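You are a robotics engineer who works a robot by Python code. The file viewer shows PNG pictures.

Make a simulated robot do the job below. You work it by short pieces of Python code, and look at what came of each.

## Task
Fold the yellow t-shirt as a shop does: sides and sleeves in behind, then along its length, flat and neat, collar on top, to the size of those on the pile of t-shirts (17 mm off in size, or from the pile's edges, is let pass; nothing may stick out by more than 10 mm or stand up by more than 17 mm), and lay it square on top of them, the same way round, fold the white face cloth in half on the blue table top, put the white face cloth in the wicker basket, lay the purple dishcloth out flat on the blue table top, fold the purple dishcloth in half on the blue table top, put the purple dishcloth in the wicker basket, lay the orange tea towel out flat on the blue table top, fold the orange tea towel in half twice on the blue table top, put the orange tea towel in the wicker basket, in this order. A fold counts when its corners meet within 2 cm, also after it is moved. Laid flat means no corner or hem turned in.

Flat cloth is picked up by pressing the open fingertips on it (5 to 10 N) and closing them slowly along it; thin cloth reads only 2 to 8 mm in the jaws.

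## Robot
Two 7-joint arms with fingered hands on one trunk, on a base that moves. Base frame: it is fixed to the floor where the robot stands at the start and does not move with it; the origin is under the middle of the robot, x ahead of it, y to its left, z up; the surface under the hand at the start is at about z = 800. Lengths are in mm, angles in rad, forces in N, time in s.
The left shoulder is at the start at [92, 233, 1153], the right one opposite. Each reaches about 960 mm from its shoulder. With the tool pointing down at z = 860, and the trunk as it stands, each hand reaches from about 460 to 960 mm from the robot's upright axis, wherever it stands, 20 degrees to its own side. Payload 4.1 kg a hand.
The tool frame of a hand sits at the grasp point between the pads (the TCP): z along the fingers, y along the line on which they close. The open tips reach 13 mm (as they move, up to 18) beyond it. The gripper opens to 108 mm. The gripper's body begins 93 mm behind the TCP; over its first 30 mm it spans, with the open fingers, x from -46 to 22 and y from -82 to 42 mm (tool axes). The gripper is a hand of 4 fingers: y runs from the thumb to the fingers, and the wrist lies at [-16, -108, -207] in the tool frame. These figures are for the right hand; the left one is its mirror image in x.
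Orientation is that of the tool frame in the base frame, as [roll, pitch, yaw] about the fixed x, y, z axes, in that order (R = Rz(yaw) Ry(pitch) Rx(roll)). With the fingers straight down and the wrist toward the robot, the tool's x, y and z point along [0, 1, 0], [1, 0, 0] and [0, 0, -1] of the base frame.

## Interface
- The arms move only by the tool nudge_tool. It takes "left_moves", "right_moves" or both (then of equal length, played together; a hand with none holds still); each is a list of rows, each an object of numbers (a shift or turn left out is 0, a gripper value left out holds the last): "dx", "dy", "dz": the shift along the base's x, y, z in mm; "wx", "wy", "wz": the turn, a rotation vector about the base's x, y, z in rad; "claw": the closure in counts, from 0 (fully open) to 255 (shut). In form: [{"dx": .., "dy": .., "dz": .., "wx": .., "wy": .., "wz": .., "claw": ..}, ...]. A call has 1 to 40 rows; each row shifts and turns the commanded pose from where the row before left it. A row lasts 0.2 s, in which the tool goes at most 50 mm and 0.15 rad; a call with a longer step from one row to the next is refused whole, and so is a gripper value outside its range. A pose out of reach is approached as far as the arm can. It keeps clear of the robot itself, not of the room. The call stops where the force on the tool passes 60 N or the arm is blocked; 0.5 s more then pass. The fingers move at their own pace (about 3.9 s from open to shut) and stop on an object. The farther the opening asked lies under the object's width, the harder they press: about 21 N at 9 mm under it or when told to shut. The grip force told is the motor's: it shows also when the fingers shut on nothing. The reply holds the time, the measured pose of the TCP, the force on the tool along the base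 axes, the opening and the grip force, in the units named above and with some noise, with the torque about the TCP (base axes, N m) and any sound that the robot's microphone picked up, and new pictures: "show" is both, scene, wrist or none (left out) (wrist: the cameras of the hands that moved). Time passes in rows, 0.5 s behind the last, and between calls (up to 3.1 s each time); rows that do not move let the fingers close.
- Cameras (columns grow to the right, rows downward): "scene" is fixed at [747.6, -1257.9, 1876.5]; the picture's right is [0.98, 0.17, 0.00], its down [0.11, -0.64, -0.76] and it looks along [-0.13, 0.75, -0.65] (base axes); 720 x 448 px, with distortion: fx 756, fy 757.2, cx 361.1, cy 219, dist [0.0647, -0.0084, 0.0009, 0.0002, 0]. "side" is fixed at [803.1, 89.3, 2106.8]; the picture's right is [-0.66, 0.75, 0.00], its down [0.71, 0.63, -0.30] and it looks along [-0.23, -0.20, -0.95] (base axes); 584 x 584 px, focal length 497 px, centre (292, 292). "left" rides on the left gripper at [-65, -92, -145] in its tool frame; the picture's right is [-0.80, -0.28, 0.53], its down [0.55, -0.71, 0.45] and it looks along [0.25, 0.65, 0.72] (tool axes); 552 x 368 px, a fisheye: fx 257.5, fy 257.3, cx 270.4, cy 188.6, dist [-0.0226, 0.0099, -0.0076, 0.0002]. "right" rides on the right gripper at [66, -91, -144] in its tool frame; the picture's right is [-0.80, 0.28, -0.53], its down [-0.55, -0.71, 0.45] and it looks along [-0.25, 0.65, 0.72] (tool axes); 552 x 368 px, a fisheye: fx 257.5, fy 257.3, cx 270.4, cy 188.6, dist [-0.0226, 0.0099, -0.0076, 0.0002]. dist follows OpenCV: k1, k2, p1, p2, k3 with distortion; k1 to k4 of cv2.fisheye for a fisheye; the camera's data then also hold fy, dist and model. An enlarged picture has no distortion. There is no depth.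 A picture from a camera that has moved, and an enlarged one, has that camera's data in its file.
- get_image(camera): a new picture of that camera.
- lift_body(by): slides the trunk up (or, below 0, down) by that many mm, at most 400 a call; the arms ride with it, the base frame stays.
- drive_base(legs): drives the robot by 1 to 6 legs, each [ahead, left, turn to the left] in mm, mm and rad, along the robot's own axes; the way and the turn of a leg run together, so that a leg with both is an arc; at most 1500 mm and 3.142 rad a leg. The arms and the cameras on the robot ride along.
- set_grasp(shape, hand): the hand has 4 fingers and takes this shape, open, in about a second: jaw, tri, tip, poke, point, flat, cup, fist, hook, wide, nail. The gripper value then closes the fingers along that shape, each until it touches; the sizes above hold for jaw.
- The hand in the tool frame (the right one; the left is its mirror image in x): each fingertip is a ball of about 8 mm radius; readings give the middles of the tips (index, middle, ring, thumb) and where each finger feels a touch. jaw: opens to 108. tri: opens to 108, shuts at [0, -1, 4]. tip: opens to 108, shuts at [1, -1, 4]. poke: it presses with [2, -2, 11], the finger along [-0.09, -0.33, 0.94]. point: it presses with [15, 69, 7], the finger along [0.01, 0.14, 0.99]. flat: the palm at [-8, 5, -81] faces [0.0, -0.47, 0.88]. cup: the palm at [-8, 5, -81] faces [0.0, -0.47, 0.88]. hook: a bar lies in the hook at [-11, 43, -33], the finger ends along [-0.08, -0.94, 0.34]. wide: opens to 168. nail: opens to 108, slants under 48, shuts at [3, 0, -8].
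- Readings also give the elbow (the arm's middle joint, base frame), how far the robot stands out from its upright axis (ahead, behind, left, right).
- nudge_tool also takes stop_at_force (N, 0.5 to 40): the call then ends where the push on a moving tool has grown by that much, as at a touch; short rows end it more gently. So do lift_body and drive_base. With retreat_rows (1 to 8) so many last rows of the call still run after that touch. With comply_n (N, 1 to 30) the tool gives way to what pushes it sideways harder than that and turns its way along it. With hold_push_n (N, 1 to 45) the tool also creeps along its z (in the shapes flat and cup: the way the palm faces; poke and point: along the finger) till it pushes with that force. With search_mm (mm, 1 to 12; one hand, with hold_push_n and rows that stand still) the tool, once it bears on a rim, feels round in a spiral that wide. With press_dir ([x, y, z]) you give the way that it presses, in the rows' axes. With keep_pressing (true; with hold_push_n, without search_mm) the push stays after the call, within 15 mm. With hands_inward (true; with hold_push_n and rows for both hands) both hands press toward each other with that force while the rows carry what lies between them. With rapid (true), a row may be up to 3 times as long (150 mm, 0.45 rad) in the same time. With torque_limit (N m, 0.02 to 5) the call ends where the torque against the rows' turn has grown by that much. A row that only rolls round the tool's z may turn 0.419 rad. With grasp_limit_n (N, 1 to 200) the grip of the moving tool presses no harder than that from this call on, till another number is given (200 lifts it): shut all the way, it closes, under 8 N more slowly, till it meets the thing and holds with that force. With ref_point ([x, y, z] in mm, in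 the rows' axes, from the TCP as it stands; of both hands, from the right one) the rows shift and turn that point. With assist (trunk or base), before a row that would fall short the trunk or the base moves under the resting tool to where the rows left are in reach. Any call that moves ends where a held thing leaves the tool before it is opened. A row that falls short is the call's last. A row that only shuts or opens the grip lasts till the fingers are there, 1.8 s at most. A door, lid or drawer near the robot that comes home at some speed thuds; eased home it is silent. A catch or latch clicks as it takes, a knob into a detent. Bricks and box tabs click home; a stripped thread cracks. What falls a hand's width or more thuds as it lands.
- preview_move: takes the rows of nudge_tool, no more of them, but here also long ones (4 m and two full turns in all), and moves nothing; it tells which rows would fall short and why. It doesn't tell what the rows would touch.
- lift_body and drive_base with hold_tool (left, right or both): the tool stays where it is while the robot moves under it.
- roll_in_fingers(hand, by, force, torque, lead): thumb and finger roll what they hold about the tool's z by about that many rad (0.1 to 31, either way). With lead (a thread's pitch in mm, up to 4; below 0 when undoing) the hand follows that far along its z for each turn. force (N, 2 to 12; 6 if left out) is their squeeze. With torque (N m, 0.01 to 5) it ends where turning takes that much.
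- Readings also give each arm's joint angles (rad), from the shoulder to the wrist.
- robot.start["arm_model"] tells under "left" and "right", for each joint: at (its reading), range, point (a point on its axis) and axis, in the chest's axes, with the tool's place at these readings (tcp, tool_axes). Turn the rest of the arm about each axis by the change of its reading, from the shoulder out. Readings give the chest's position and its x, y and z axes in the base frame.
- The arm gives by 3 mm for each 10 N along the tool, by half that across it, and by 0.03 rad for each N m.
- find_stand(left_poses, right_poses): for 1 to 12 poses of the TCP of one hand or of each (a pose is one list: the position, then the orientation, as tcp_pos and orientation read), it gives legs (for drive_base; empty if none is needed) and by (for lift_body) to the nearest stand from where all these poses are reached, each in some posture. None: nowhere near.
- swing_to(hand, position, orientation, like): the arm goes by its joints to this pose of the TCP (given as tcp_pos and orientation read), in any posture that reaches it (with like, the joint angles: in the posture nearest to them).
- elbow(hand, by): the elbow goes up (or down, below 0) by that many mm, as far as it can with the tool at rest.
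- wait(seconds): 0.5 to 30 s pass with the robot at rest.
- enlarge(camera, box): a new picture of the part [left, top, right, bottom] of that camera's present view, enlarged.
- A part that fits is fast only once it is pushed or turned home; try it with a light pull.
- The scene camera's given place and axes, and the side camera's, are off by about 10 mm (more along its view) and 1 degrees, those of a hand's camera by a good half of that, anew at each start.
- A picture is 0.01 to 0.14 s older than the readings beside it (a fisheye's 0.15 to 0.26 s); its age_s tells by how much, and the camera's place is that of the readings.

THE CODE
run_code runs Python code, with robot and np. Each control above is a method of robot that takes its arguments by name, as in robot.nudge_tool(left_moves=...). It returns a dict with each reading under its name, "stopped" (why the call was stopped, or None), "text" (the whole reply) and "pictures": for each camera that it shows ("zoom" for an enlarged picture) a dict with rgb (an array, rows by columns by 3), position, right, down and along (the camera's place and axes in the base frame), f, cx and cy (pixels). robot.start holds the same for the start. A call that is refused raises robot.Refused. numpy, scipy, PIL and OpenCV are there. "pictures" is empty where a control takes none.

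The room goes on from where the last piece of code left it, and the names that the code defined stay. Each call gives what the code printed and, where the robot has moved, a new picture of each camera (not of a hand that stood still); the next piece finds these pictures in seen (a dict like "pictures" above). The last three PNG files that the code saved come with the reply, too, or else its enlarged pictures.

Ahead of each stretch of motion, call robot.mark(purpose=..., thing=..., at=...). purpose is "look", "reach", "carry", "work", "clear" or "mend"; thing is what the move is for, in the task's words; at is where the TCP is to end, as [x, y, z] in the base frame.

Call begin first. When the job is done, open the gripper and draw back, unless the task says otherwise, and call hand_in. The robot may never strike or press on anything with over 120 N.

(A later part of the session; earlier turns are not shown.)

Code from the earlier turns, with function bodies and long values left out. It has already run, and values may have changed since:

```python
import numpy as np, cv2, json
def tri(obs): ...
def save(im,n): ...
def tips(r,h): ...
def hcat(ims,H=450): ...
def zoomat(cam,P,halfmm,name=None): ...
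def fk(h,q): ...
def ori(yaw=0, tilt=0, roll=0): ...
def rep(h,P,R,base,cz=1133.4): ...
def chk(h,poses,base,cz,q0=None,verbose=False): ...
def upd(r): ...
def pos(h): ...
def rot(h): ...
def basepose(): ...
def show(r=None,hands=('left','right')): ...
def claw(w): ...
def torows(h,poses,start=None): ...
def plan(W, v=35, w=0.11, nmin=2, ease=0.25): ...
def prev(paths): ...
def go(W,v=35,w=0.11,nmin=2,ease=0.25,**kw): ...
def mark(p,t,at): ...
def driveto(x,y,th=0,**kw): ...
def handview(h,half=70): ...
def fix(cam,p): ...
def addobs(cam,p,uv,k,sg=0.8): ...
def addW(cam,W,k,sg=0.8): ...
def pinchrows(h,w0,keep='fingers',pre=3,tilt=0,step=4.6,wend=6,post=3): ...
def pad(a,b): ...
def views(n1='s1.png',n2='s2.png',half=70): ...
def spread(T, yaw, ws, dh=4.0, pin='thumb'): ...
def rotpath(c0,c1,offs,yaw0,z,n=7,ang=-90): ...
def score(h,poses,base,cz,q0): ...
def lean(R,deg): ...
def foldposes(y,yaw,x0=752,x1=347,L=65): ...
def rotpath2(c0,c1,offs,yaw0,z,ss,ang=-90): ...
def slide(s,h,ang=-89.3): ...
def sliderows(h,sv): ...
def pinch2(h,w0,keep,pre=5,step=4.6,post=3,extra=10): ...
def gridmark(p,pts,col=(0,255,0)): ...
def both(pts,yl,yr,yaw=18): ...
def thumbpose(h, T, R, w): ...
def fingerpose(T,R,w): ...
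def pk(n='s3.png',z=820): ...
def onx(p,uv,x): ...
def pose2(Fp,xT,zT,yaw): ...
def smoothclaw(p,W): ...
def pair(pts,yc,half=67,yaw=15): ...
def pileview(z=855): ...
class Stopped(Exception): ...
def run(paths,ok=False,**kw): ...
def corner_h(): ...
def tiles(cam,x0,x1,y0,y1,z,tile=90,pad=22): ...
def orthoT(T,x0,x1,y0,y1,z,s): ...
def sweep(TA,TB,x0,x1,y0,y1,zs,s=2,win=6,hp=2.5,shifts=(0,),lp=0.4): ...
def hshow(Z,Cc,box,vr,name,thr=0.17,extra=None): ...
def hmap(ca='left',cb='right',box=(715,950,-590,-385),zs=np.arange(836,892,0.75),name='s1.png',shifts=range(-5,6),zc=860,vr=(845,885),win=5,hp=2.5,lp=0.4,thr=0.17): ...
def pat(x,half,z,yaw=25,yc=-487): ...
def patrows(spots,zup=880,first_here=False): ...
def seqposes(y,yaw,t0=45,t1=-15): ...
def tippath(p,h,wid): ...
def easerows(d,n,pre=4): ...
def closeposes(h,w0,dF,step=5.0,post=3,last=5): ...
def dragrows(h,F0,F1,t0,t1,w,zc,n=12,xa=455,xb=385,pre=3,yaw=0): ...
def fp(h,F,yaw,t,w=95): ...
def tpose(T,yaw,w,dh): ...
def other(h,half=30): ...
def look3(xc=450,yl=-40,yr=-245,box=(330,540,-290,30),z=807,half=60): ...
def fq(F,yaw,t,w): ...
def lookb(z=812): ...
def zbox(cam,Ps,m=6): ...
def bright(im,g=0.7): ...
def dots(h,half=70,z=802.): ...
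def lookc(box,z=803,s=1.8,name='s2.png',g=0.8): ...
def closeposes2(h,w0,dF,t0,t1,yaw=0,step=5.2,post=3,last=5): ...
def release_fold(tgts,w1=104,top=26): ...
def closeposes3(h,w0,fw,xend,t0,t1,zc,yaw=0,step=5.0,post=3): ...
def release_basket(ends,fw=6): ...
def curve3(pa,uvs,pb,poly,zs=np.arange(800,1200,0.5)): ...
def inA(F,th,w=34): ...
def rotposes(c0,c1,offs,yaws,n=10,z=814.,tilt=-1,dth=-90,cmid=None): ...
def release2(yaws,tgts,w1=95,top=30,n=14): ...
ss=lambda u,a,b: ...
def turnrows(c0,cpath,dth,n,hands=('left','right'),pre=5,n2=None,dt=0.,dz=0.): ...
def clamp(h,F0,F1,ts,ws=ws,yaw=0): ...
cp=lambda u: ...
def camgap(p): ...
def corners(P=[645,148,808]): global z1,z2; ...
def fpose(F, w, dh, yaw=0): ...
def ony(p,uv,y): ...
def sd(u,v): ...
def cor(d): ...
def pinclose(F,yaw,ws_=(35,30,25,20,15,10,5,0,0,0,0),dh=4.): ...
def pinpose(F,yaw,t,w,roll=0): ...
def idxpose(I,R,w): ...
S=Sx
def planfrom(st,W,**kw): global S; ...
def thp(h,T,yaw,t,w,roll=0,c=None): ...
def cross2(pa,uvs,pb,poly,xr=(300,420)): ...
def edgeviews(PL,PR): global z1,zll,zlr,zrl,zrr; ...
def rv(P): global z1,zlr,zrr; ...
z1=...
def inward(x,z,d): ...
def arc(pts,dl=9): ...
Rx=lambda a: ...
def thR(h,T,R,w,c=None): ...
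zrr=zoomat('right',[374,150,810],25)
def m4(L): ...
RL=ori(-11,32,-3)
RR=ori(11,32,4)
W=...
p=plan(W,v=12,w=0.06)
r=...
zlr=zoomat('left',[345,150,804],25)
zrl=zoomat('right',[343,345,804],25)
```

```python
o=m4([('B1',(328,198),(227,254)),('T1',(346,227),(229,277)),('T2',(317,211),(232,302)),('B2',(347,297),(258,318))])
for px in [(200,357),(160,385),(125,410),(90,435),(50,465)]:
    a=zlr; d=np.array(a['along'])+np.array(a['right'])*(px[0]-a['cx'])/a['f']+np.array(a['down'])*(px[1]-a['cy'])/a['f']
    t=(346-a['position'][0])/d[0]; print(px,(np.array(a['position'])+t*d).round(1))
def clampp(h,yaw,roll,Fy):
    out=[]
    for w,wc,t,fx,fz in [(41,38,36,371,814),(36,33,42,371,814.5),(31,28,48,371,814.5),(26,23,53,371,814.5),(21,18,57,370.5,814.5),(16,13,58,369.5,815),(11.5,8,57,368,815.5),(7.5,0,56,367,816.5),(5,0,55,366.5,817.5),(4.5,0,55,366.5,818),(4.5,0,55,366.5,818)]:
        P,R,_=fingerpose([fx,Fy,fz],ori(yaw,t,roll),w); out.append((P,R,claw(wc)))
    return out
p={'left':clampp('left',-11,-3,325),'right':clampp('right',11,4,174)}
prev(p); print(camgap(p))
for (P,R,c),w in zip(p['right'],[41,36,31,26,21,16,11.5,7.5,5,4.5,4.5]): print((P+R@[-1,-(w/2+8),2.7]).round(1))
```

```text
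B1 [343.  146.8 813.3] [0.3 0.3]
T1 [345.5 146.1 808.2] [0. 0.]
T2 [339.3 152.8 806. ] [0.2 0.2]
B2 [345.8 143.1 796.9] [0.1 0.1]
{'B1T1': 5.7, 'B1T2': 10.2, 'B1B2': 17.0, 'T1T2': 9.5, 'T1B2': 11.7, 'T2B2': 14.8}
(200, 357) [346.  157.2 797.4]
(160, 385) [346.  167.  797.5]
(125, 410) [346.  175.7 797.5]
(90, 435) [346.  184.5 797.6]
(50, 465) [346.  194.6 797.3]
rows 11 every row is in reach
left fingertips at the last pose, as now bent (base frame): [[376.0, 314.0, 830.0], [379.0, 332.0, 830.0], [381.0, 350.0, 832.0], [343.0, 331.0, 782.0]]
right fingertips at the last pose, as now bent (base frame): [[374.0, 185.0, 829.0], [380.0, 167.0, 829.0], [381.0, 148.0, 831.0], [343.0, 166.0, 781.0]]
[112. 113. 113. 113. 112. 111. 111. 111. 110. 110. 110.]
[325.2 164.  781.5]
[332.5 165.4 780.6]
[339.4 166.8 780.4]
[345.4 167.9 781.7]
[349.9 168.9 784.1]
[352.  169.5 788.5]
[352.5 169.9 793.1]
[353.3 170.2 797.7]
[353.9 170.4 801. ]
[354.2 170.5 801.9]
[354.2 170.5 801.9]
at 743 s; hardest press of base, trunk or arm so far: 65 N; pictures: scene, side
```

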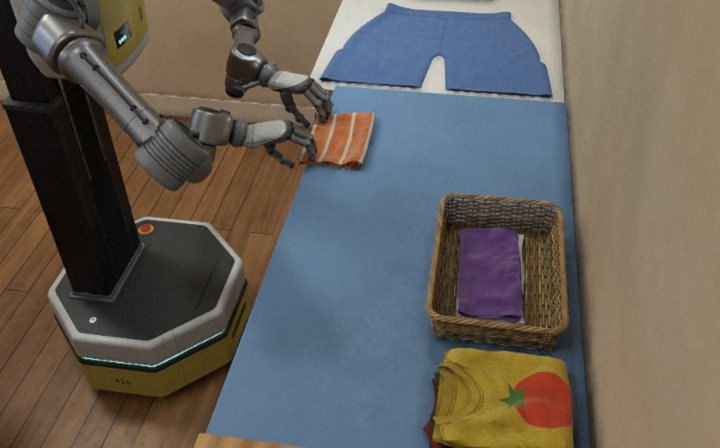

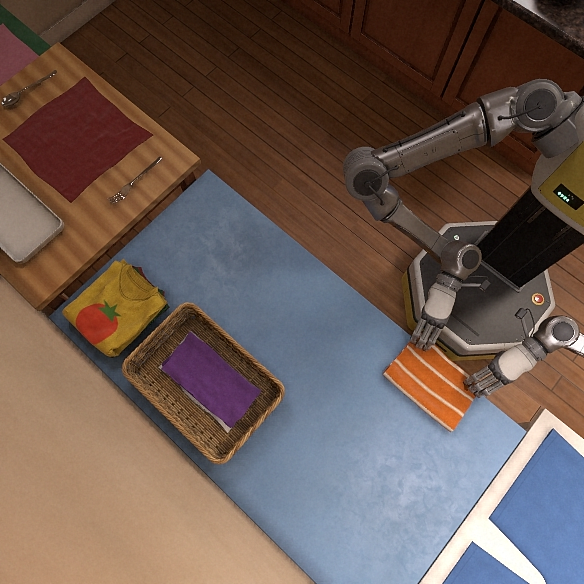

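```python
mark('reach','orange tea towel',p['right'][-1][0])
run(p,grasp_limit_n=13); show()
print(tips(S,'left').round(),tips(S,'right').round())
edgeviews([352,328,808],[352,160,808])
```

```text
t 745.8 stopped None base [-179.0, 237.5, 0.0] cz 1176.7
  left [357.7, 327.2, 810.6] yaw/tilt/roll [-10.8  54.9  -3.5] F [1.4, 0.5, 4.4] w 0.0 gf 12.6 q [ 0.32  0.73 -1.23  1.88 -1.24 -1.01  1.94]
     tips [[-9.1, 4.5, 4.8], [9.3, 6.1, 6.0], [27.4, 1.1, 0.3], [-0.1, -12.7, 5.0]] {}
  right [357.0, 172.2, 808.8] yaw/tilt/roll [11.2 54.3  3.9] F [-0.3, -0.7, 0.5] w 10.2 gf 13.2 q [ 0.95  0.72 -2.02  1.91 -0.93 -1.6   2.26]
     tips [[8.8, 6.7, 6.8], [-8.8, 29.9, 3.5], [-28.1, 5.3, -0.1], [0.1, -11.9, 4.7]] {}
[[362. 317. 812.]
 [368. 334. 812.]
 [365. 354. 810.]
 [354. 327. 797.]] [[364. 183. 811.]
 [379. 168. 831.]
 [367. 146. 812.]
 [354. 172. 796.]]
at 746 s; hardest press of base, trunk or arm so far: 65 N; pictures: scene, right, left, side, s1.png, s2.png, s3.png
```

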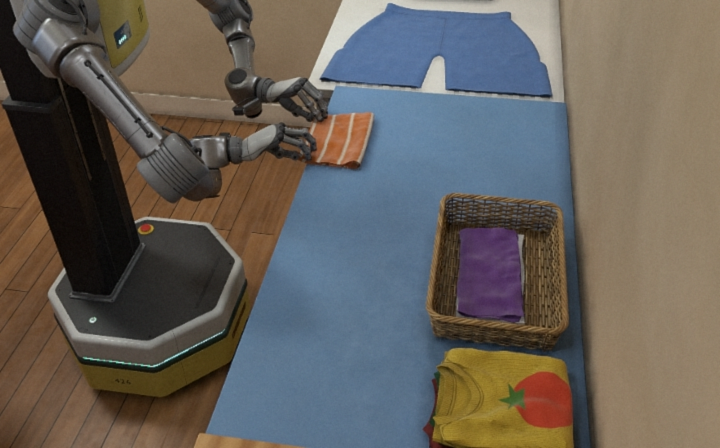

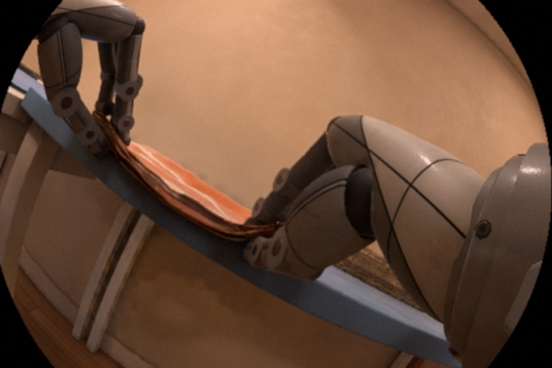

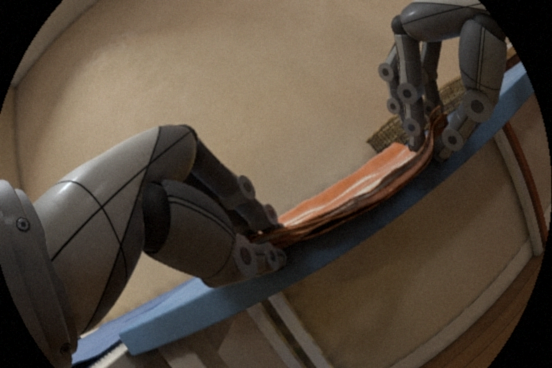

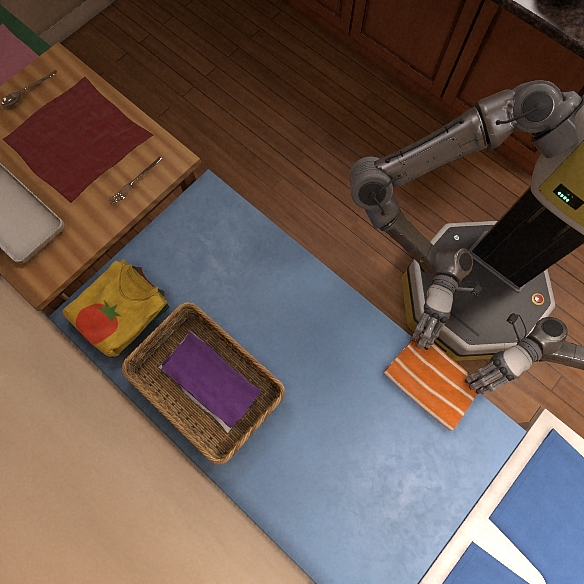

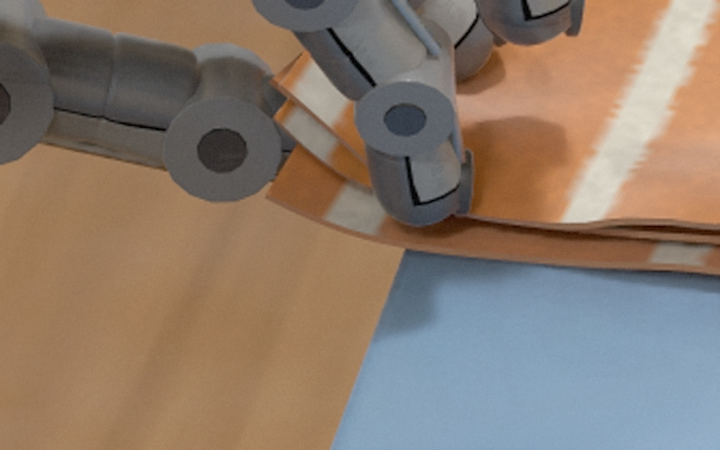

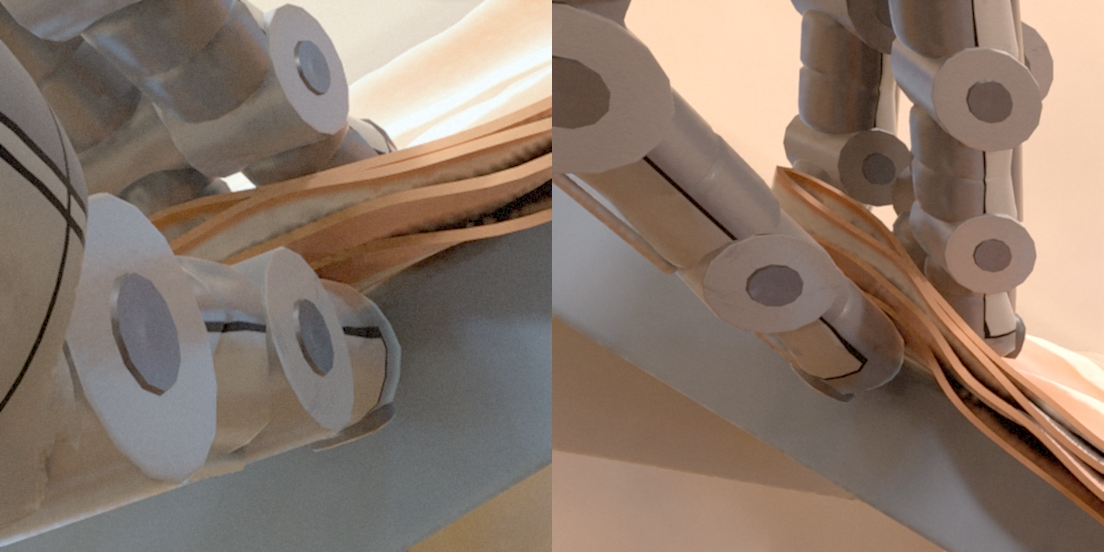

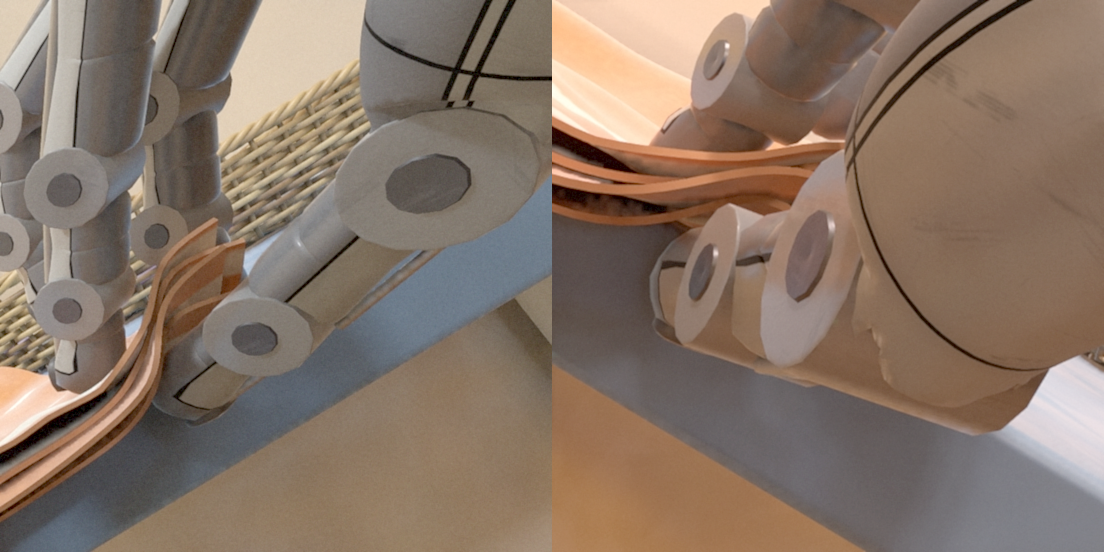

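```python
W={'left':[],'right':[]}
for x,z,t,dy in [(361,838,46,0),(392,900,32,0),(460,975,16,-3),(520,1050,4,-14)]:
    W['left'].append(([x,327.2+dy,z+1],ori(-11,t,-3.5))); W['right'].append(([x,172.2+dy,z],ori(11,t,4)))
p=plan(W,v=22,w=0.08); prev(p); print(camgap(p))
print({k:v for k,v in S.items() if 'stands' in k or 'elbow' in k or 'feel' in k})
```

```text
rows 19 every row is in reach
left fingertips at the last pose, as now bent (base frame): [[523.0, 303.0, 1045.0], [528.0, 320.0, 1043.0], [526.0, 339.0, 1047.0], [508.0, 315.0, 1044.0]]
right fingertips at the last pose, as now bent (base frame): [[525.0, 172.0, 1044.0], [546.0, 154.0, 1047.0], [536.0, 133.0, 1047.0], [513.0, 158.0, 1046.0]]
[111. 111. 111. 110. 109. 108. 106. 104. 102. 100.  97.  95.  93.  91.
  88.  87.  85.  84.  84.]
{'left_elbow': [19.0, 706.0, 893.0], 'right_elbow': [193.0, -183.0, 1011.0], 'stands out': [570.0, 290.0, 540.0, 500.0]}
at 746 s; hardest press of base, trunk or arm so far: 65 N; pictures: scene, side
```

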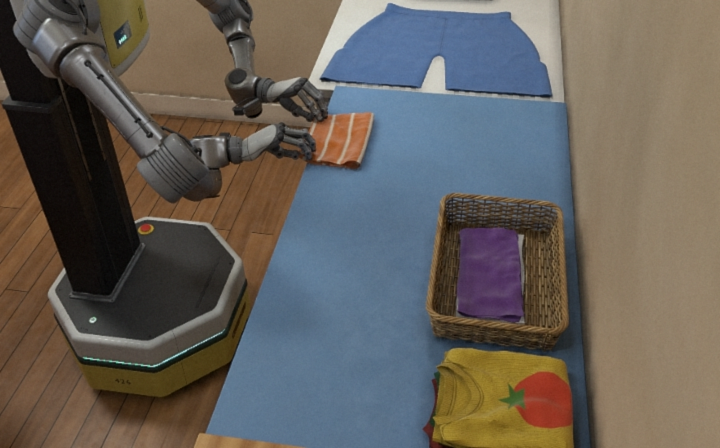

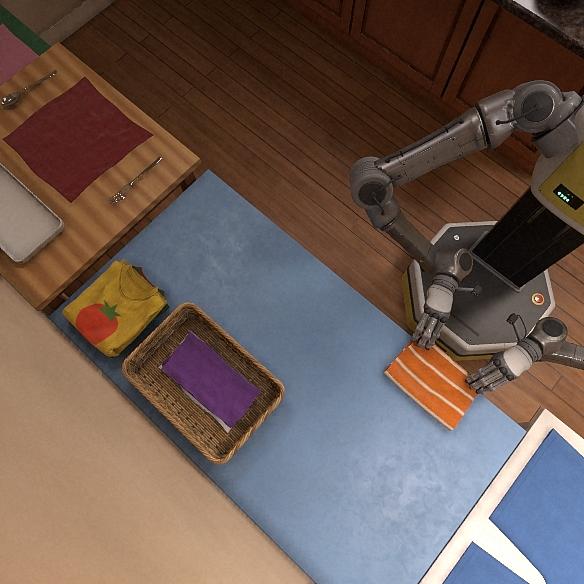

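```python
mark('carry','orange tea towel',W['right'][-1][0])
run(p); show()
print({k:v for k,v in S.items() if 'stands' in k or 'elbow' in k})
z=zoomat('scene',[520,220,975],115); save(bright(z['rgb'],0.8),'s1.png')
zlr=zoomat('left',[520,150,1045],35); zrl=zoomat('right',[520,330,1045],35); save(bright(np.hstack([zlr['rgb'],zrl['rgb']]),0.6),'s2.png')
```

```text
t 750.7 stopped None base [-178.9, 237.5, 0.0] cz 1177.0
  left [520.7, 313.1, 1049.1] yaw/tilt/roll [-11.    4.   -3.3] F [0.0, -0.8, -0.8] w 0.0 gf 12.5 q [ 1.22  0.76 -0.93  1.92  0.85 -1.45  1.12]
     tips [[-8.8, 3.2, 5.2], [8.7, 4.1, 6.0], [27.4, 1.1, 0.3], [-0.1, -12.7, 5.0]] {}
  right [520.6, 158.5, 1049.4] yaw/tilt/roll [10.8  4.2  4.1] F [0.8, 0.3, -1.5] w 6.5 gf 13.2 q [ 1.82  0.98 -1.79  1.96  1.02 -0.86  1.52]
     tips [[9.9, 7.9, 6.0], [-9.1, 23.9, 2.8], [-28.6, 9.6, 0.4], [1.4, -6.9, 2.9]] {}
{'left_elbow': [247.0, 648.0, 1134.0], 'right_elbow': [221.0, -175.0, 1334.0], 'stands out': [770.0, 290.0, 480.0, 500.0]}
at 751 s; hardest press of base, trunk or arm so far: 65 N; pictures: scene, right, left, side, s1.png, s2.png
```

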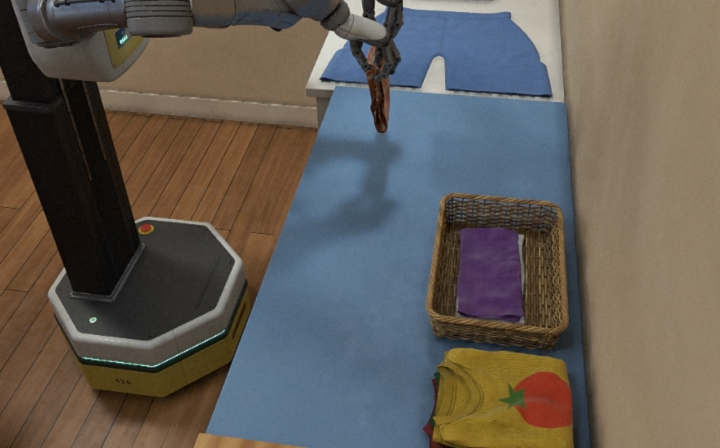

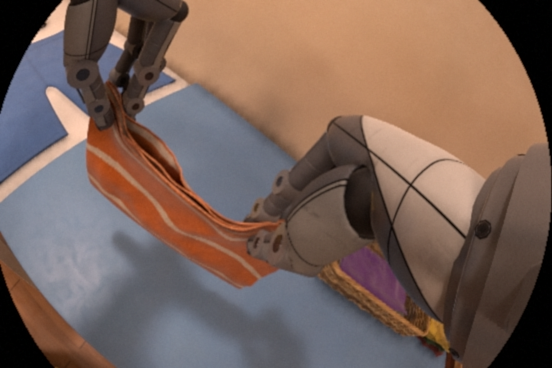

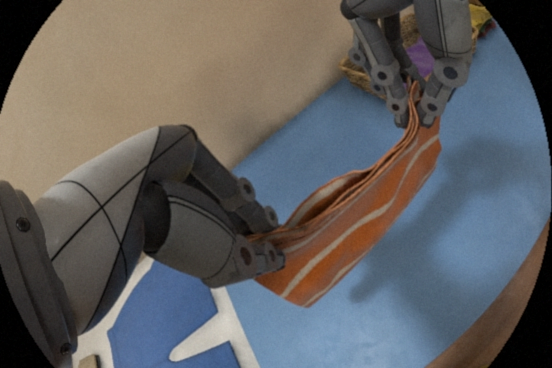

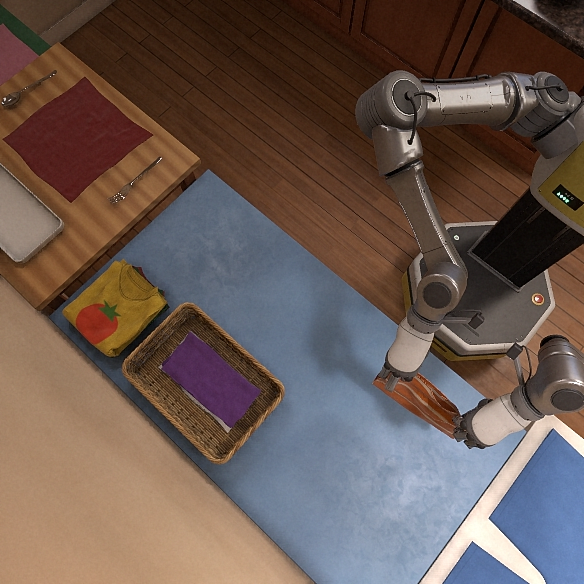

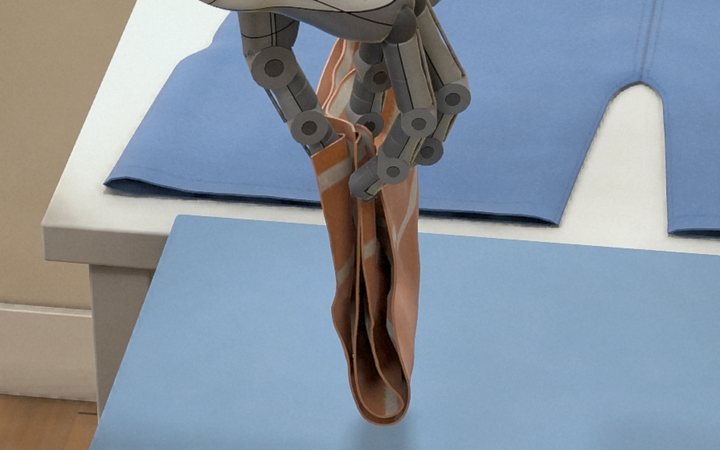

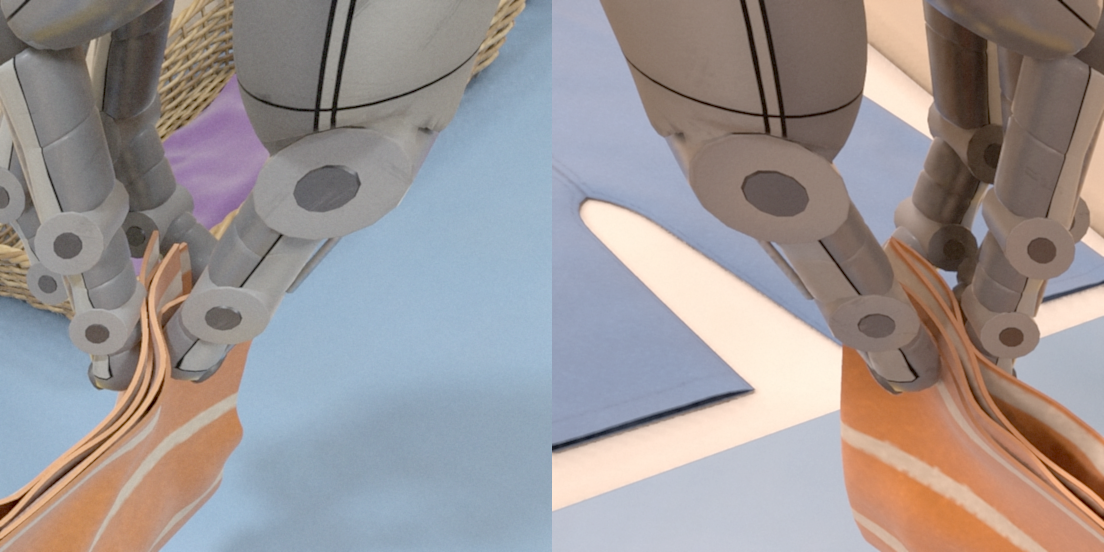

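```python
for px in [(385,425),(410,395),(352,385),(313,155),(357,127)]: print(px,np.round(ony(z,px,131),0))
lookc((660,990,-390,30),z=824,s=1.4,name='s3.png')
zb=zoomat('scene',[820,-180,830],150); save(bright(zb['rgb'],0.8),'s1.png')
base=(-30,-170,0)
for x,zz,t in [(880,1000,5),(895,960,5),(880,940,8),(850,918,12),(815,890,16),(790,862,20),(775,840,22)]:
    print(rep('left',[x,-103,zz],ori(-11,t,-3.5),base,1177)); print(rep('right',[x,-258,zz],ori(11,t,4),base,1177))
```

```text
(385, 425) [547. 131. 915.]
(410, 395) [559. 131. 934.]
(352, 385) [530. 131. 937.]
(313, 155) [ 512.  131. 1064.]
(357, 127) [ 533.  131. 1080.]
l [ 880 -103 1000] e=0 m=0.75(j4) q=[ 1.5  0.4 -1.1  0.8  1.1 -0.9  0.6] el=[ 445   77 1169]
r [ 880 -258 1000] e=0 m=0.80(j4) q=[ 1.5  0.5 -1.2  0.8  1.2 -0.9  0.6] el=[ 444 -440 1182]
l [ 895 -103  960] e=0 m=0.47(j4) q=[ 1.5  0.3 -1.3  0.5  1.3 -0.8  0.4] el=[ 443   30 1164]
r [ 895 -258  960] e=0 m=0.57(j4) q=[ 1.5  0.4 -1.4  0.6  1.4 -0.8  0.5] el=[ 445 -399 1175]
l [ 880 -103  940] e=0 m=0.79(j2) q=[ 1.3  0.4 -1.1  0.8  1.  -0.8  0.7] el=[ 439   89 1125]
r [ 880 -258  940] e=0 m=0.85(j4) q=[ 1.4  0.4 -1.2  0.9  1.  -0.8  0.7] el=[ 438 -451 1136]
l [ 850 -103  918] e=0 m=0.88(j2) q=[ 1.2  0.5 -1.1  1.1  0.7 -0.8  0.9] el=[ 423  140 1088]
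r [ 850 -258  918] e=0 m=0.96(j2) q=[ 1.3  0.6 -1.3  1.2  0.8 -0.7  1. ] el=[ 424 -503 1114]
l [ 815 -103  890] e=0 m=0.95(j2) q=[ 1.1  0.5 -1.1  1.3  0.5 -0.8  1.1] el=[ 402  175 1054]
r [ 815 -258  890] e=0 m=1.02(j2) q=[ 1.1  0.6 -1.3  1.3  0.5 -0.8  1.2] el=[ 403 -538 1078]
l [ 790 -103  862] e=0 m=0.97(j2) q=[ 1.   0.6 -1.2  1.4  0.3 -0.8  1.2] el=[ 383  195 1027]
r [ 790 -258  862] e=0 m=1.05(j2) q=[ 1.   0.6 -1.3  1.4  0.3 -0.7  1.3] el=[ 384 -556 1050]
l [ 775 -103  840] e=0 m=0.97(j2) q=[ 0.9  0.6 -1.2  1.4  0.1 -0.8  1.3] el=[ 369  200 1005]
r [ 775 -258  840] e=0 m=1.03(j2) q=[ 0.9  0.6 -1.2  1.4  0.2 -0.7  1.3] el=[ 367 -560 1018]
at 751 s; hardest press of base, trunk or arm so far: 65 N; pictures: s3.png, s1.png
```

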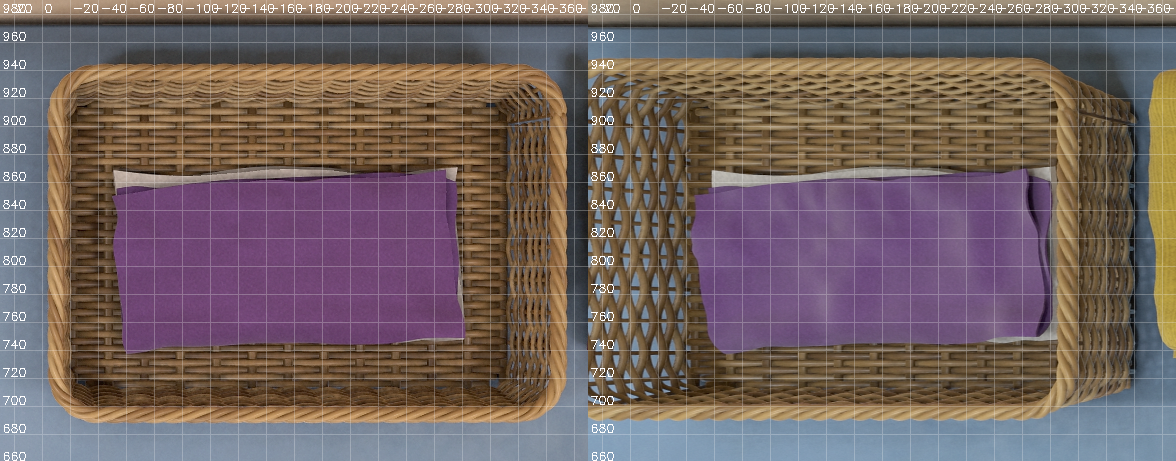

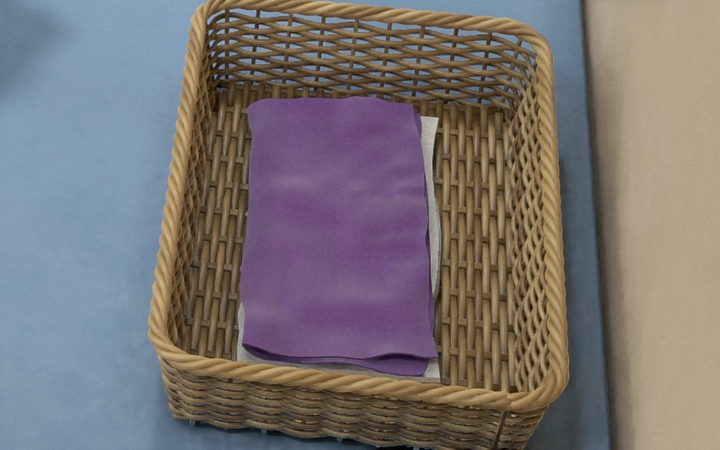

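```python
mark('carry','orange tea towel',[670,-251,1049])
driveto(-30,-172,0); show()
print({k:v for k,v in S.items() if 'stands' in k or 'elbow' in k})
z=zoomat('scene',[700,-200,965],125); save(bright(z['rgb'],0.8),'s1.png')
```

```text
t 754.0 stopped None base [-28.4, -165.9, 0.007] cz 1177.0
  left [670.2, -92.8, 1049.3] yaw/tilt/roll [-10.7   4.1  -3.3] F [-1.8, -0.5, 1.3] w 0.0 gf 13.3 q [ 1.22  0.76 -0.93  1.92  0.85 -1.45  1.12]
     tips [[-8.8, 3.2, 5.2], [8.7, 4.1, 6.0], [27.4, 1.1, 0.3], [-0.1, -12.7, 5.0]] {}
  right [671.0, -247.5, 1048.9] yaw/tilt/roll [11.2  4.2  4.1] F [0.5, -0.8, -0.5] w 6.5 gf 13.7 q [ 1.82  0.98 -1.79  1.97  1.02 -0.86  1.52]
     tips [[9.9, 7.9, 6.0], [-9.1, 23.9, 2.8], [-28.6, 9.6, 0.4], [1.4, -6.9, 2.9]] {}
{'left_elbow': [395.0, 241.0, 1134.0], 'right_elbow': [373.0, -583.0, 1334.0], 'stands out': [770.0, 290.0, 480.0, 500.0]}
at 754 s; hardest press of base, trunk or arm so far: 65 N; pictures: scene, right, left, side, s1.png
```

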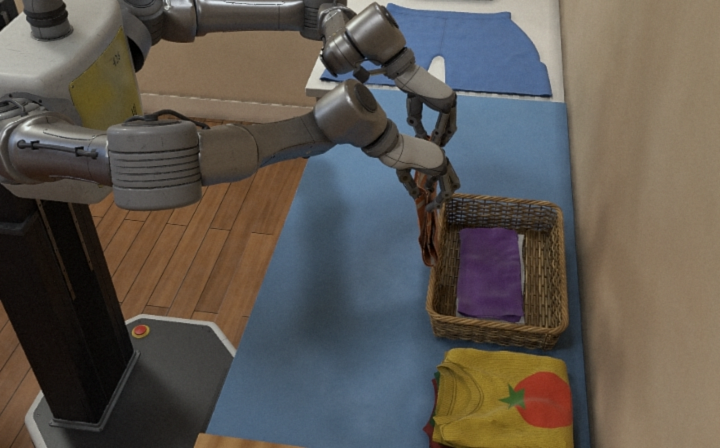

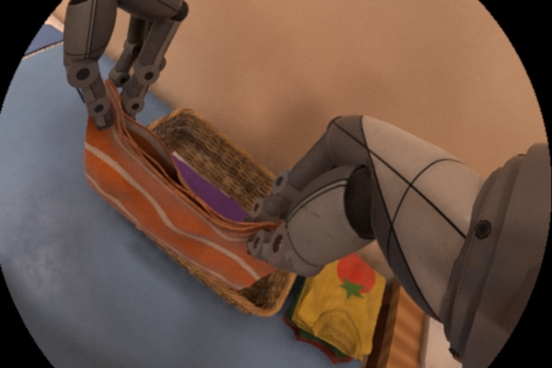

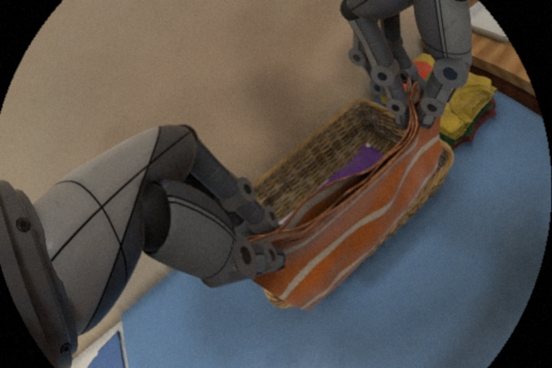

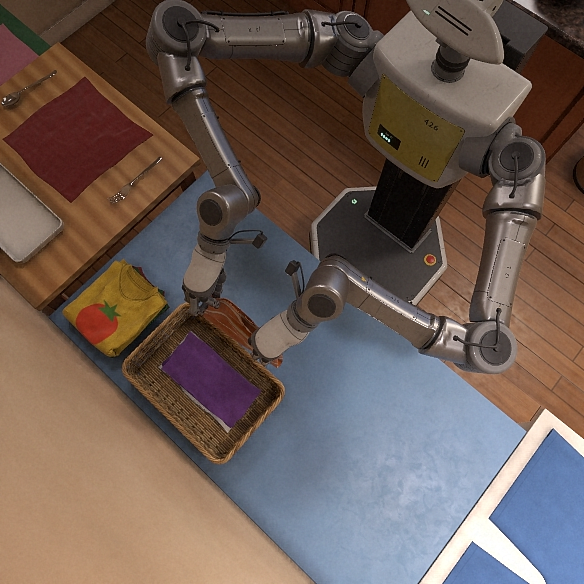

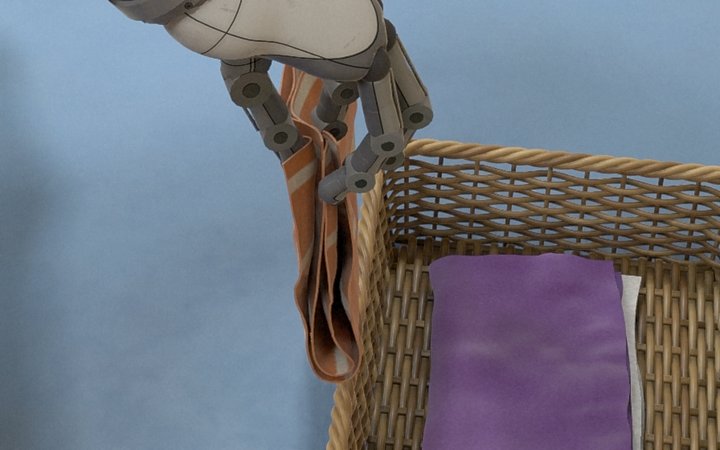

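```python
print(np.round(ony(z,(335,381),-275)))
YL,YR=-98.5,-253.2
def WW(L): return {'left':[([x,YL,zz],ori(-11,t,-3.4)) for x,zz,t in L],'right':[([x,YR,zz],ori(11,t,4)) for x,zz,t in L]}
W=WW([(770,1040,4),(848,1008,4),(873,972,4),(877,944,4)])
p=plan(W,v=22,w=0.08,ease=0.3); prev(p); print(camgap(p))
mark('carry','orange tea towel',W['right'][-1][0])
run(p); show()
z=zoomat('scene',[850,-230,870],100); save(bright(z['rgb'],0.8),'s1.png')
lookc((660,990,-390,30),z=824,s=1.4,name='s3.png')
```

```text
[ 695. -275.  915.]
rows 17 every row is in reach
left fingertips at the last pose, as now bent (base frame): [[879.0, -109.0, 940.0], [884.0, -91.0, 938.0], [883.0, -73.0, 941.0], [865.0, -97.0, 939.0]]
right fingertips at the last pose, as now bent (base frame): [[883.0, -241.0, 939.0], [902.0, -257.0, 942.0], [891.0, -279.0, 943.0], [871.0, -253.0, 941.0]]
[83. 83. 83. 83. 83. 83. 83. 83. 83. 83. 83. 83. 83. 83. 83. 83. 83.]
t 759.1 stopped None base [-28.4, -165.8, 0.007] cz 1177.2
  left [876.4, -97.9, 944.4] yaw/tilt/roll [-11.2   4.   -3.3] F [-0.4, 0.5, 0.4] w 0.0 gf 13.3 q [ 1.36  0.35 -1.04  0.79  0.97 -0.93  0.58]
     tips [[-8.8, 3.2, 5.2], [8.7, 4.1, 6.0], [27.4, 1.1, 0.3], [-0.1, -12.7, 5.0]] {}
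  right [876.0, -253.0, 944.2] yaw/tilt/roll [11.2  4.2  4.1] F [0.6, -0.1, 0.0] w 6.5 gf 13.2 q [ 1.58  0.5  -1.74  0.92  1.46 -0.62  0.78]
     tips [[9.9, 7.9, 6.0], [-9.1, 23.9, 2.8], [-28.6, 9.6, 0.4], [1.4, -6.9, 2.9]] {}
at 759 s; hardest press of base, trunk or arm so far: 65 N; pictures: scene, right, left, side, s1.png, s3.png
```

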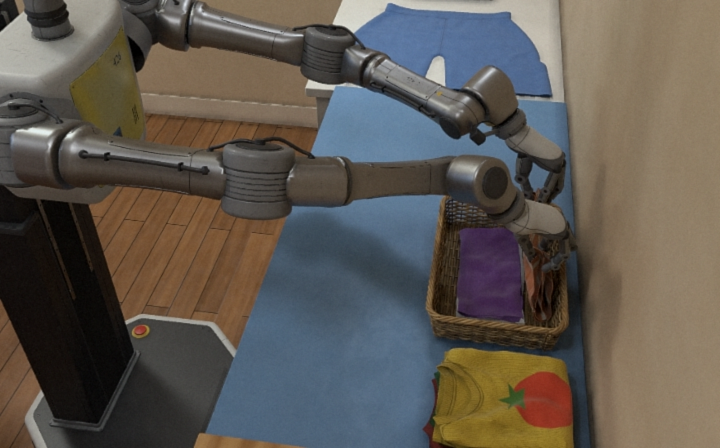

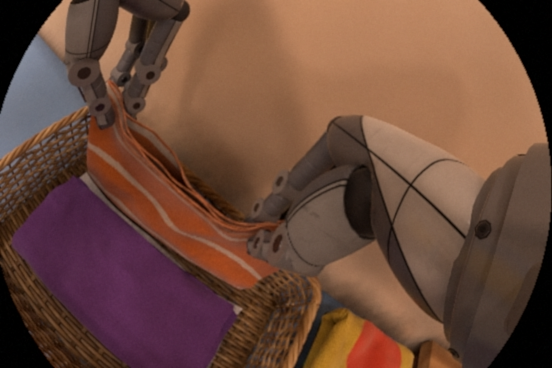

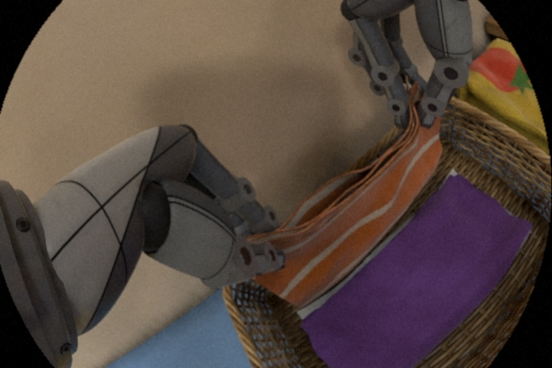

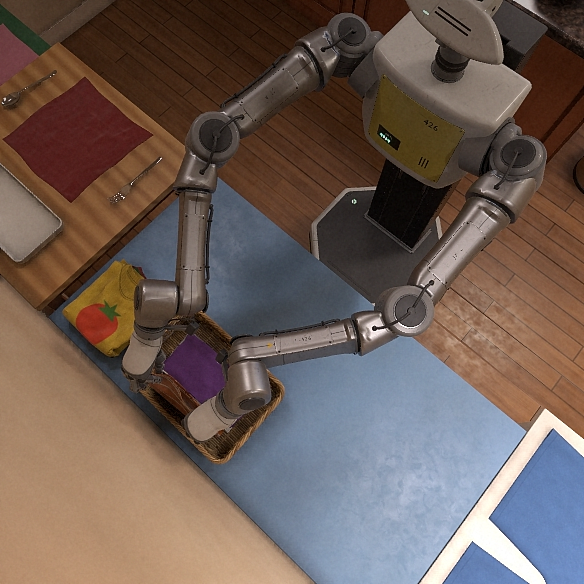

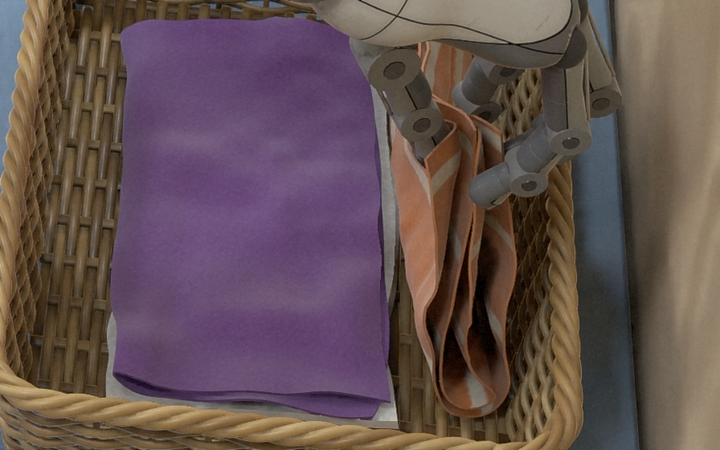

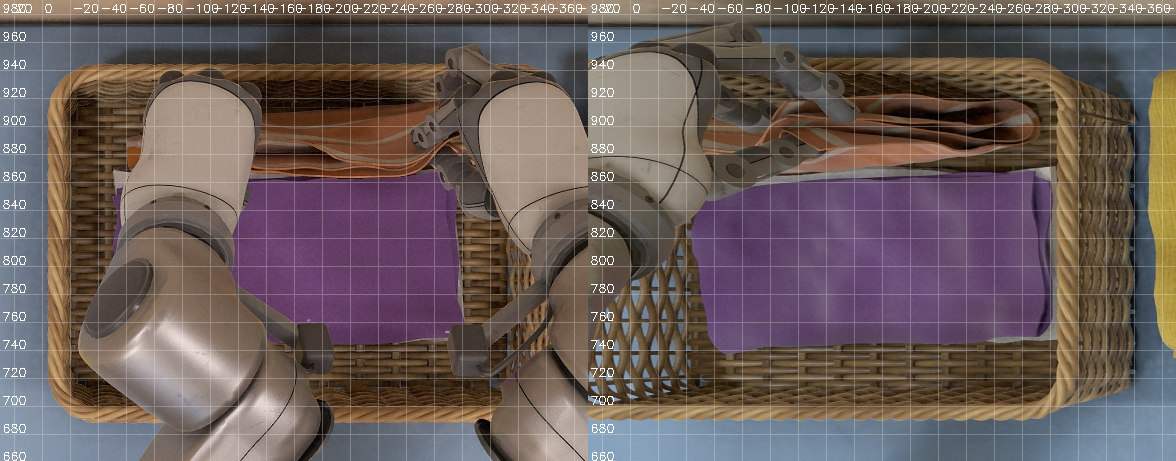

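```python
za=zoomat('left',[880,-70,820],50); zb=zoomat('right',[880,-70,820],60); save(bright(np.hstack([za['rgb'],zb['rgb']]),0.6),'s2.png')
print(np.round(ony(z,(470,417),-281)))
W=WW([(868,930,6),(848,917,9),(822,901,13),(799,879,17),(783,861,20),(775,850,20)])
p=plan(W,v=13,w=0.08,ease=0.25); prev(p); print(camgap(p))
```

```text
[ 903. -281.  812.]
rows 15 every row is in reach
left fingertips at the last pose, as now bent (base frame): [[779.0, -109.0, 847.0], [784.0, -92.0, 845.0], [782.0, -73.0, 847.0], [765.0, -98.0, 842.0]]
right fingertips at the last pose, as now bent (base frame): [[783.0, -241.0, 847.0], [801.0, -258.0, 854.0], [790.0, -279.0, 851.0], [771.0, -253.0, 845.0]]
[85. 85. 85. 87. 88. 89. 91. 92. 93. 94. 96. 97. 97. 97. 97.]
at 759 s; hardest press of base, trunk or arm so far: 65 N; pictures: scene, side, s2.png
```

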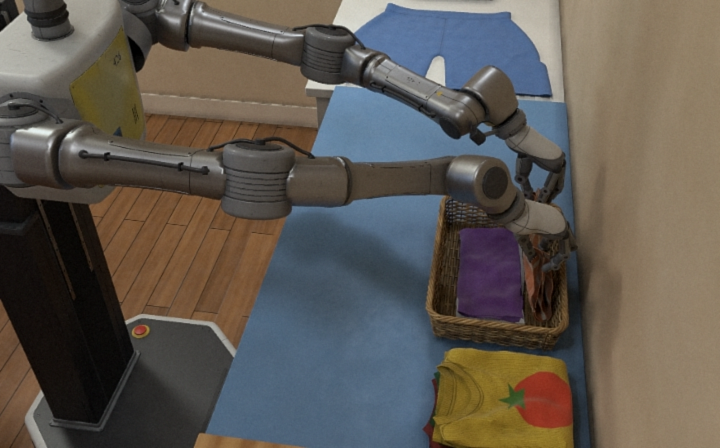

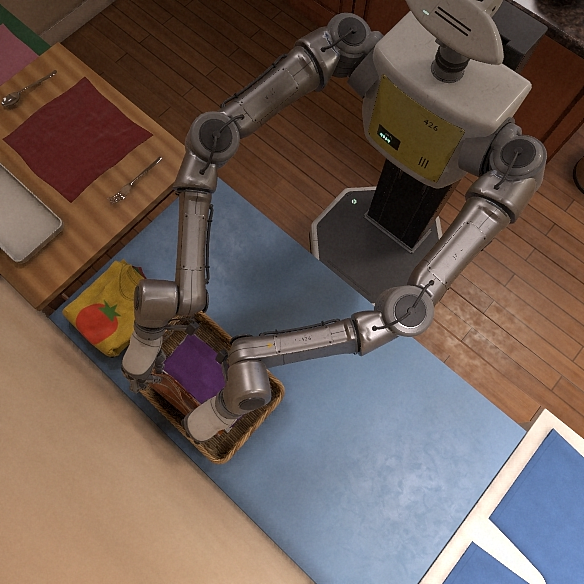

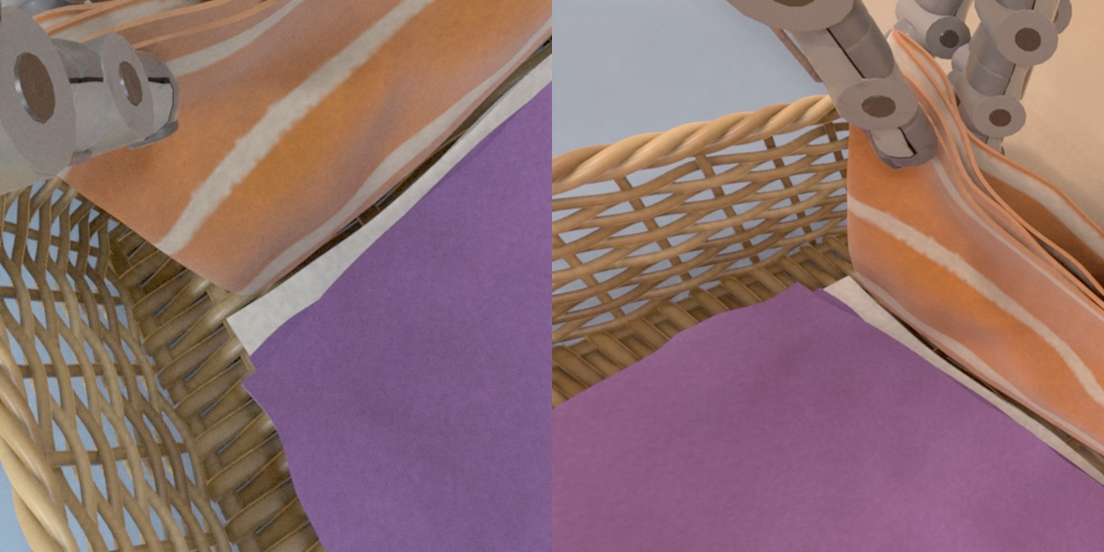

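```python
W=WW([(875,933,5),(862,919,8),(838,905,11),(812,889,15),(792,871,18),(780,858,20),(774,851,20)])
p=plan(W,v=12,w=0.08,ease=0.22)
mark('carry','orange tea towel',W['right'][-1][0])
run(p); show()
z=zoomat('scene',[820,-230,835],90); save(bright(z['rgb'],0.8),'s1.png')
lookc((660,990,-390,30),z=828,s=1.4,name='s3.png')
za=zoomat('left',[775,-265,850],35); zb=zoomat('right',[775,-85,850],35); save(bright(np.hstack([za['rgb'],zb['rgb']]),0.6),'s2.png')
```

```text
t 763.7 stopped None base [-28.4, -165.8, 0.007] cz 1176.8
  left [774.3, -98.8, 850.5] yaw/tilt/roll [-11.   20.1  -3.6] F [-0.2, -0.1, -0.5] w 0.0 gf 13.1 q [ 0.9   0.53 -1.03  1.46  0.21 -0.86  1.12]
     tips [[-8.8, 3.2, 5.2], [8.7, 4.1, 6.0], [27.4, 1.1, 0.3], [-0.8, -10.8, 3.9]] {}
  right [774.8, -253.7, 850.4] yaw/tilt/roll [10.6 19.9  3.9] F [-1.1, 0.9, 0.1] w 6.5 gf 13.1 q [ 1.25  0.74 -1.66  1.48  0.18 -0.68  1.77]
     tips [[9.9, 7.9, 6.0], [-9.1, 23.9, 2.8], [-28.6, 9.6, 0.4], [1.4, -6.9, 2.9]] {}
at 764 s; hardest press of base, trunk or arm so far: 65 N; pictures: scene, right, left, side, s1.png, s3.png, s2.png
```

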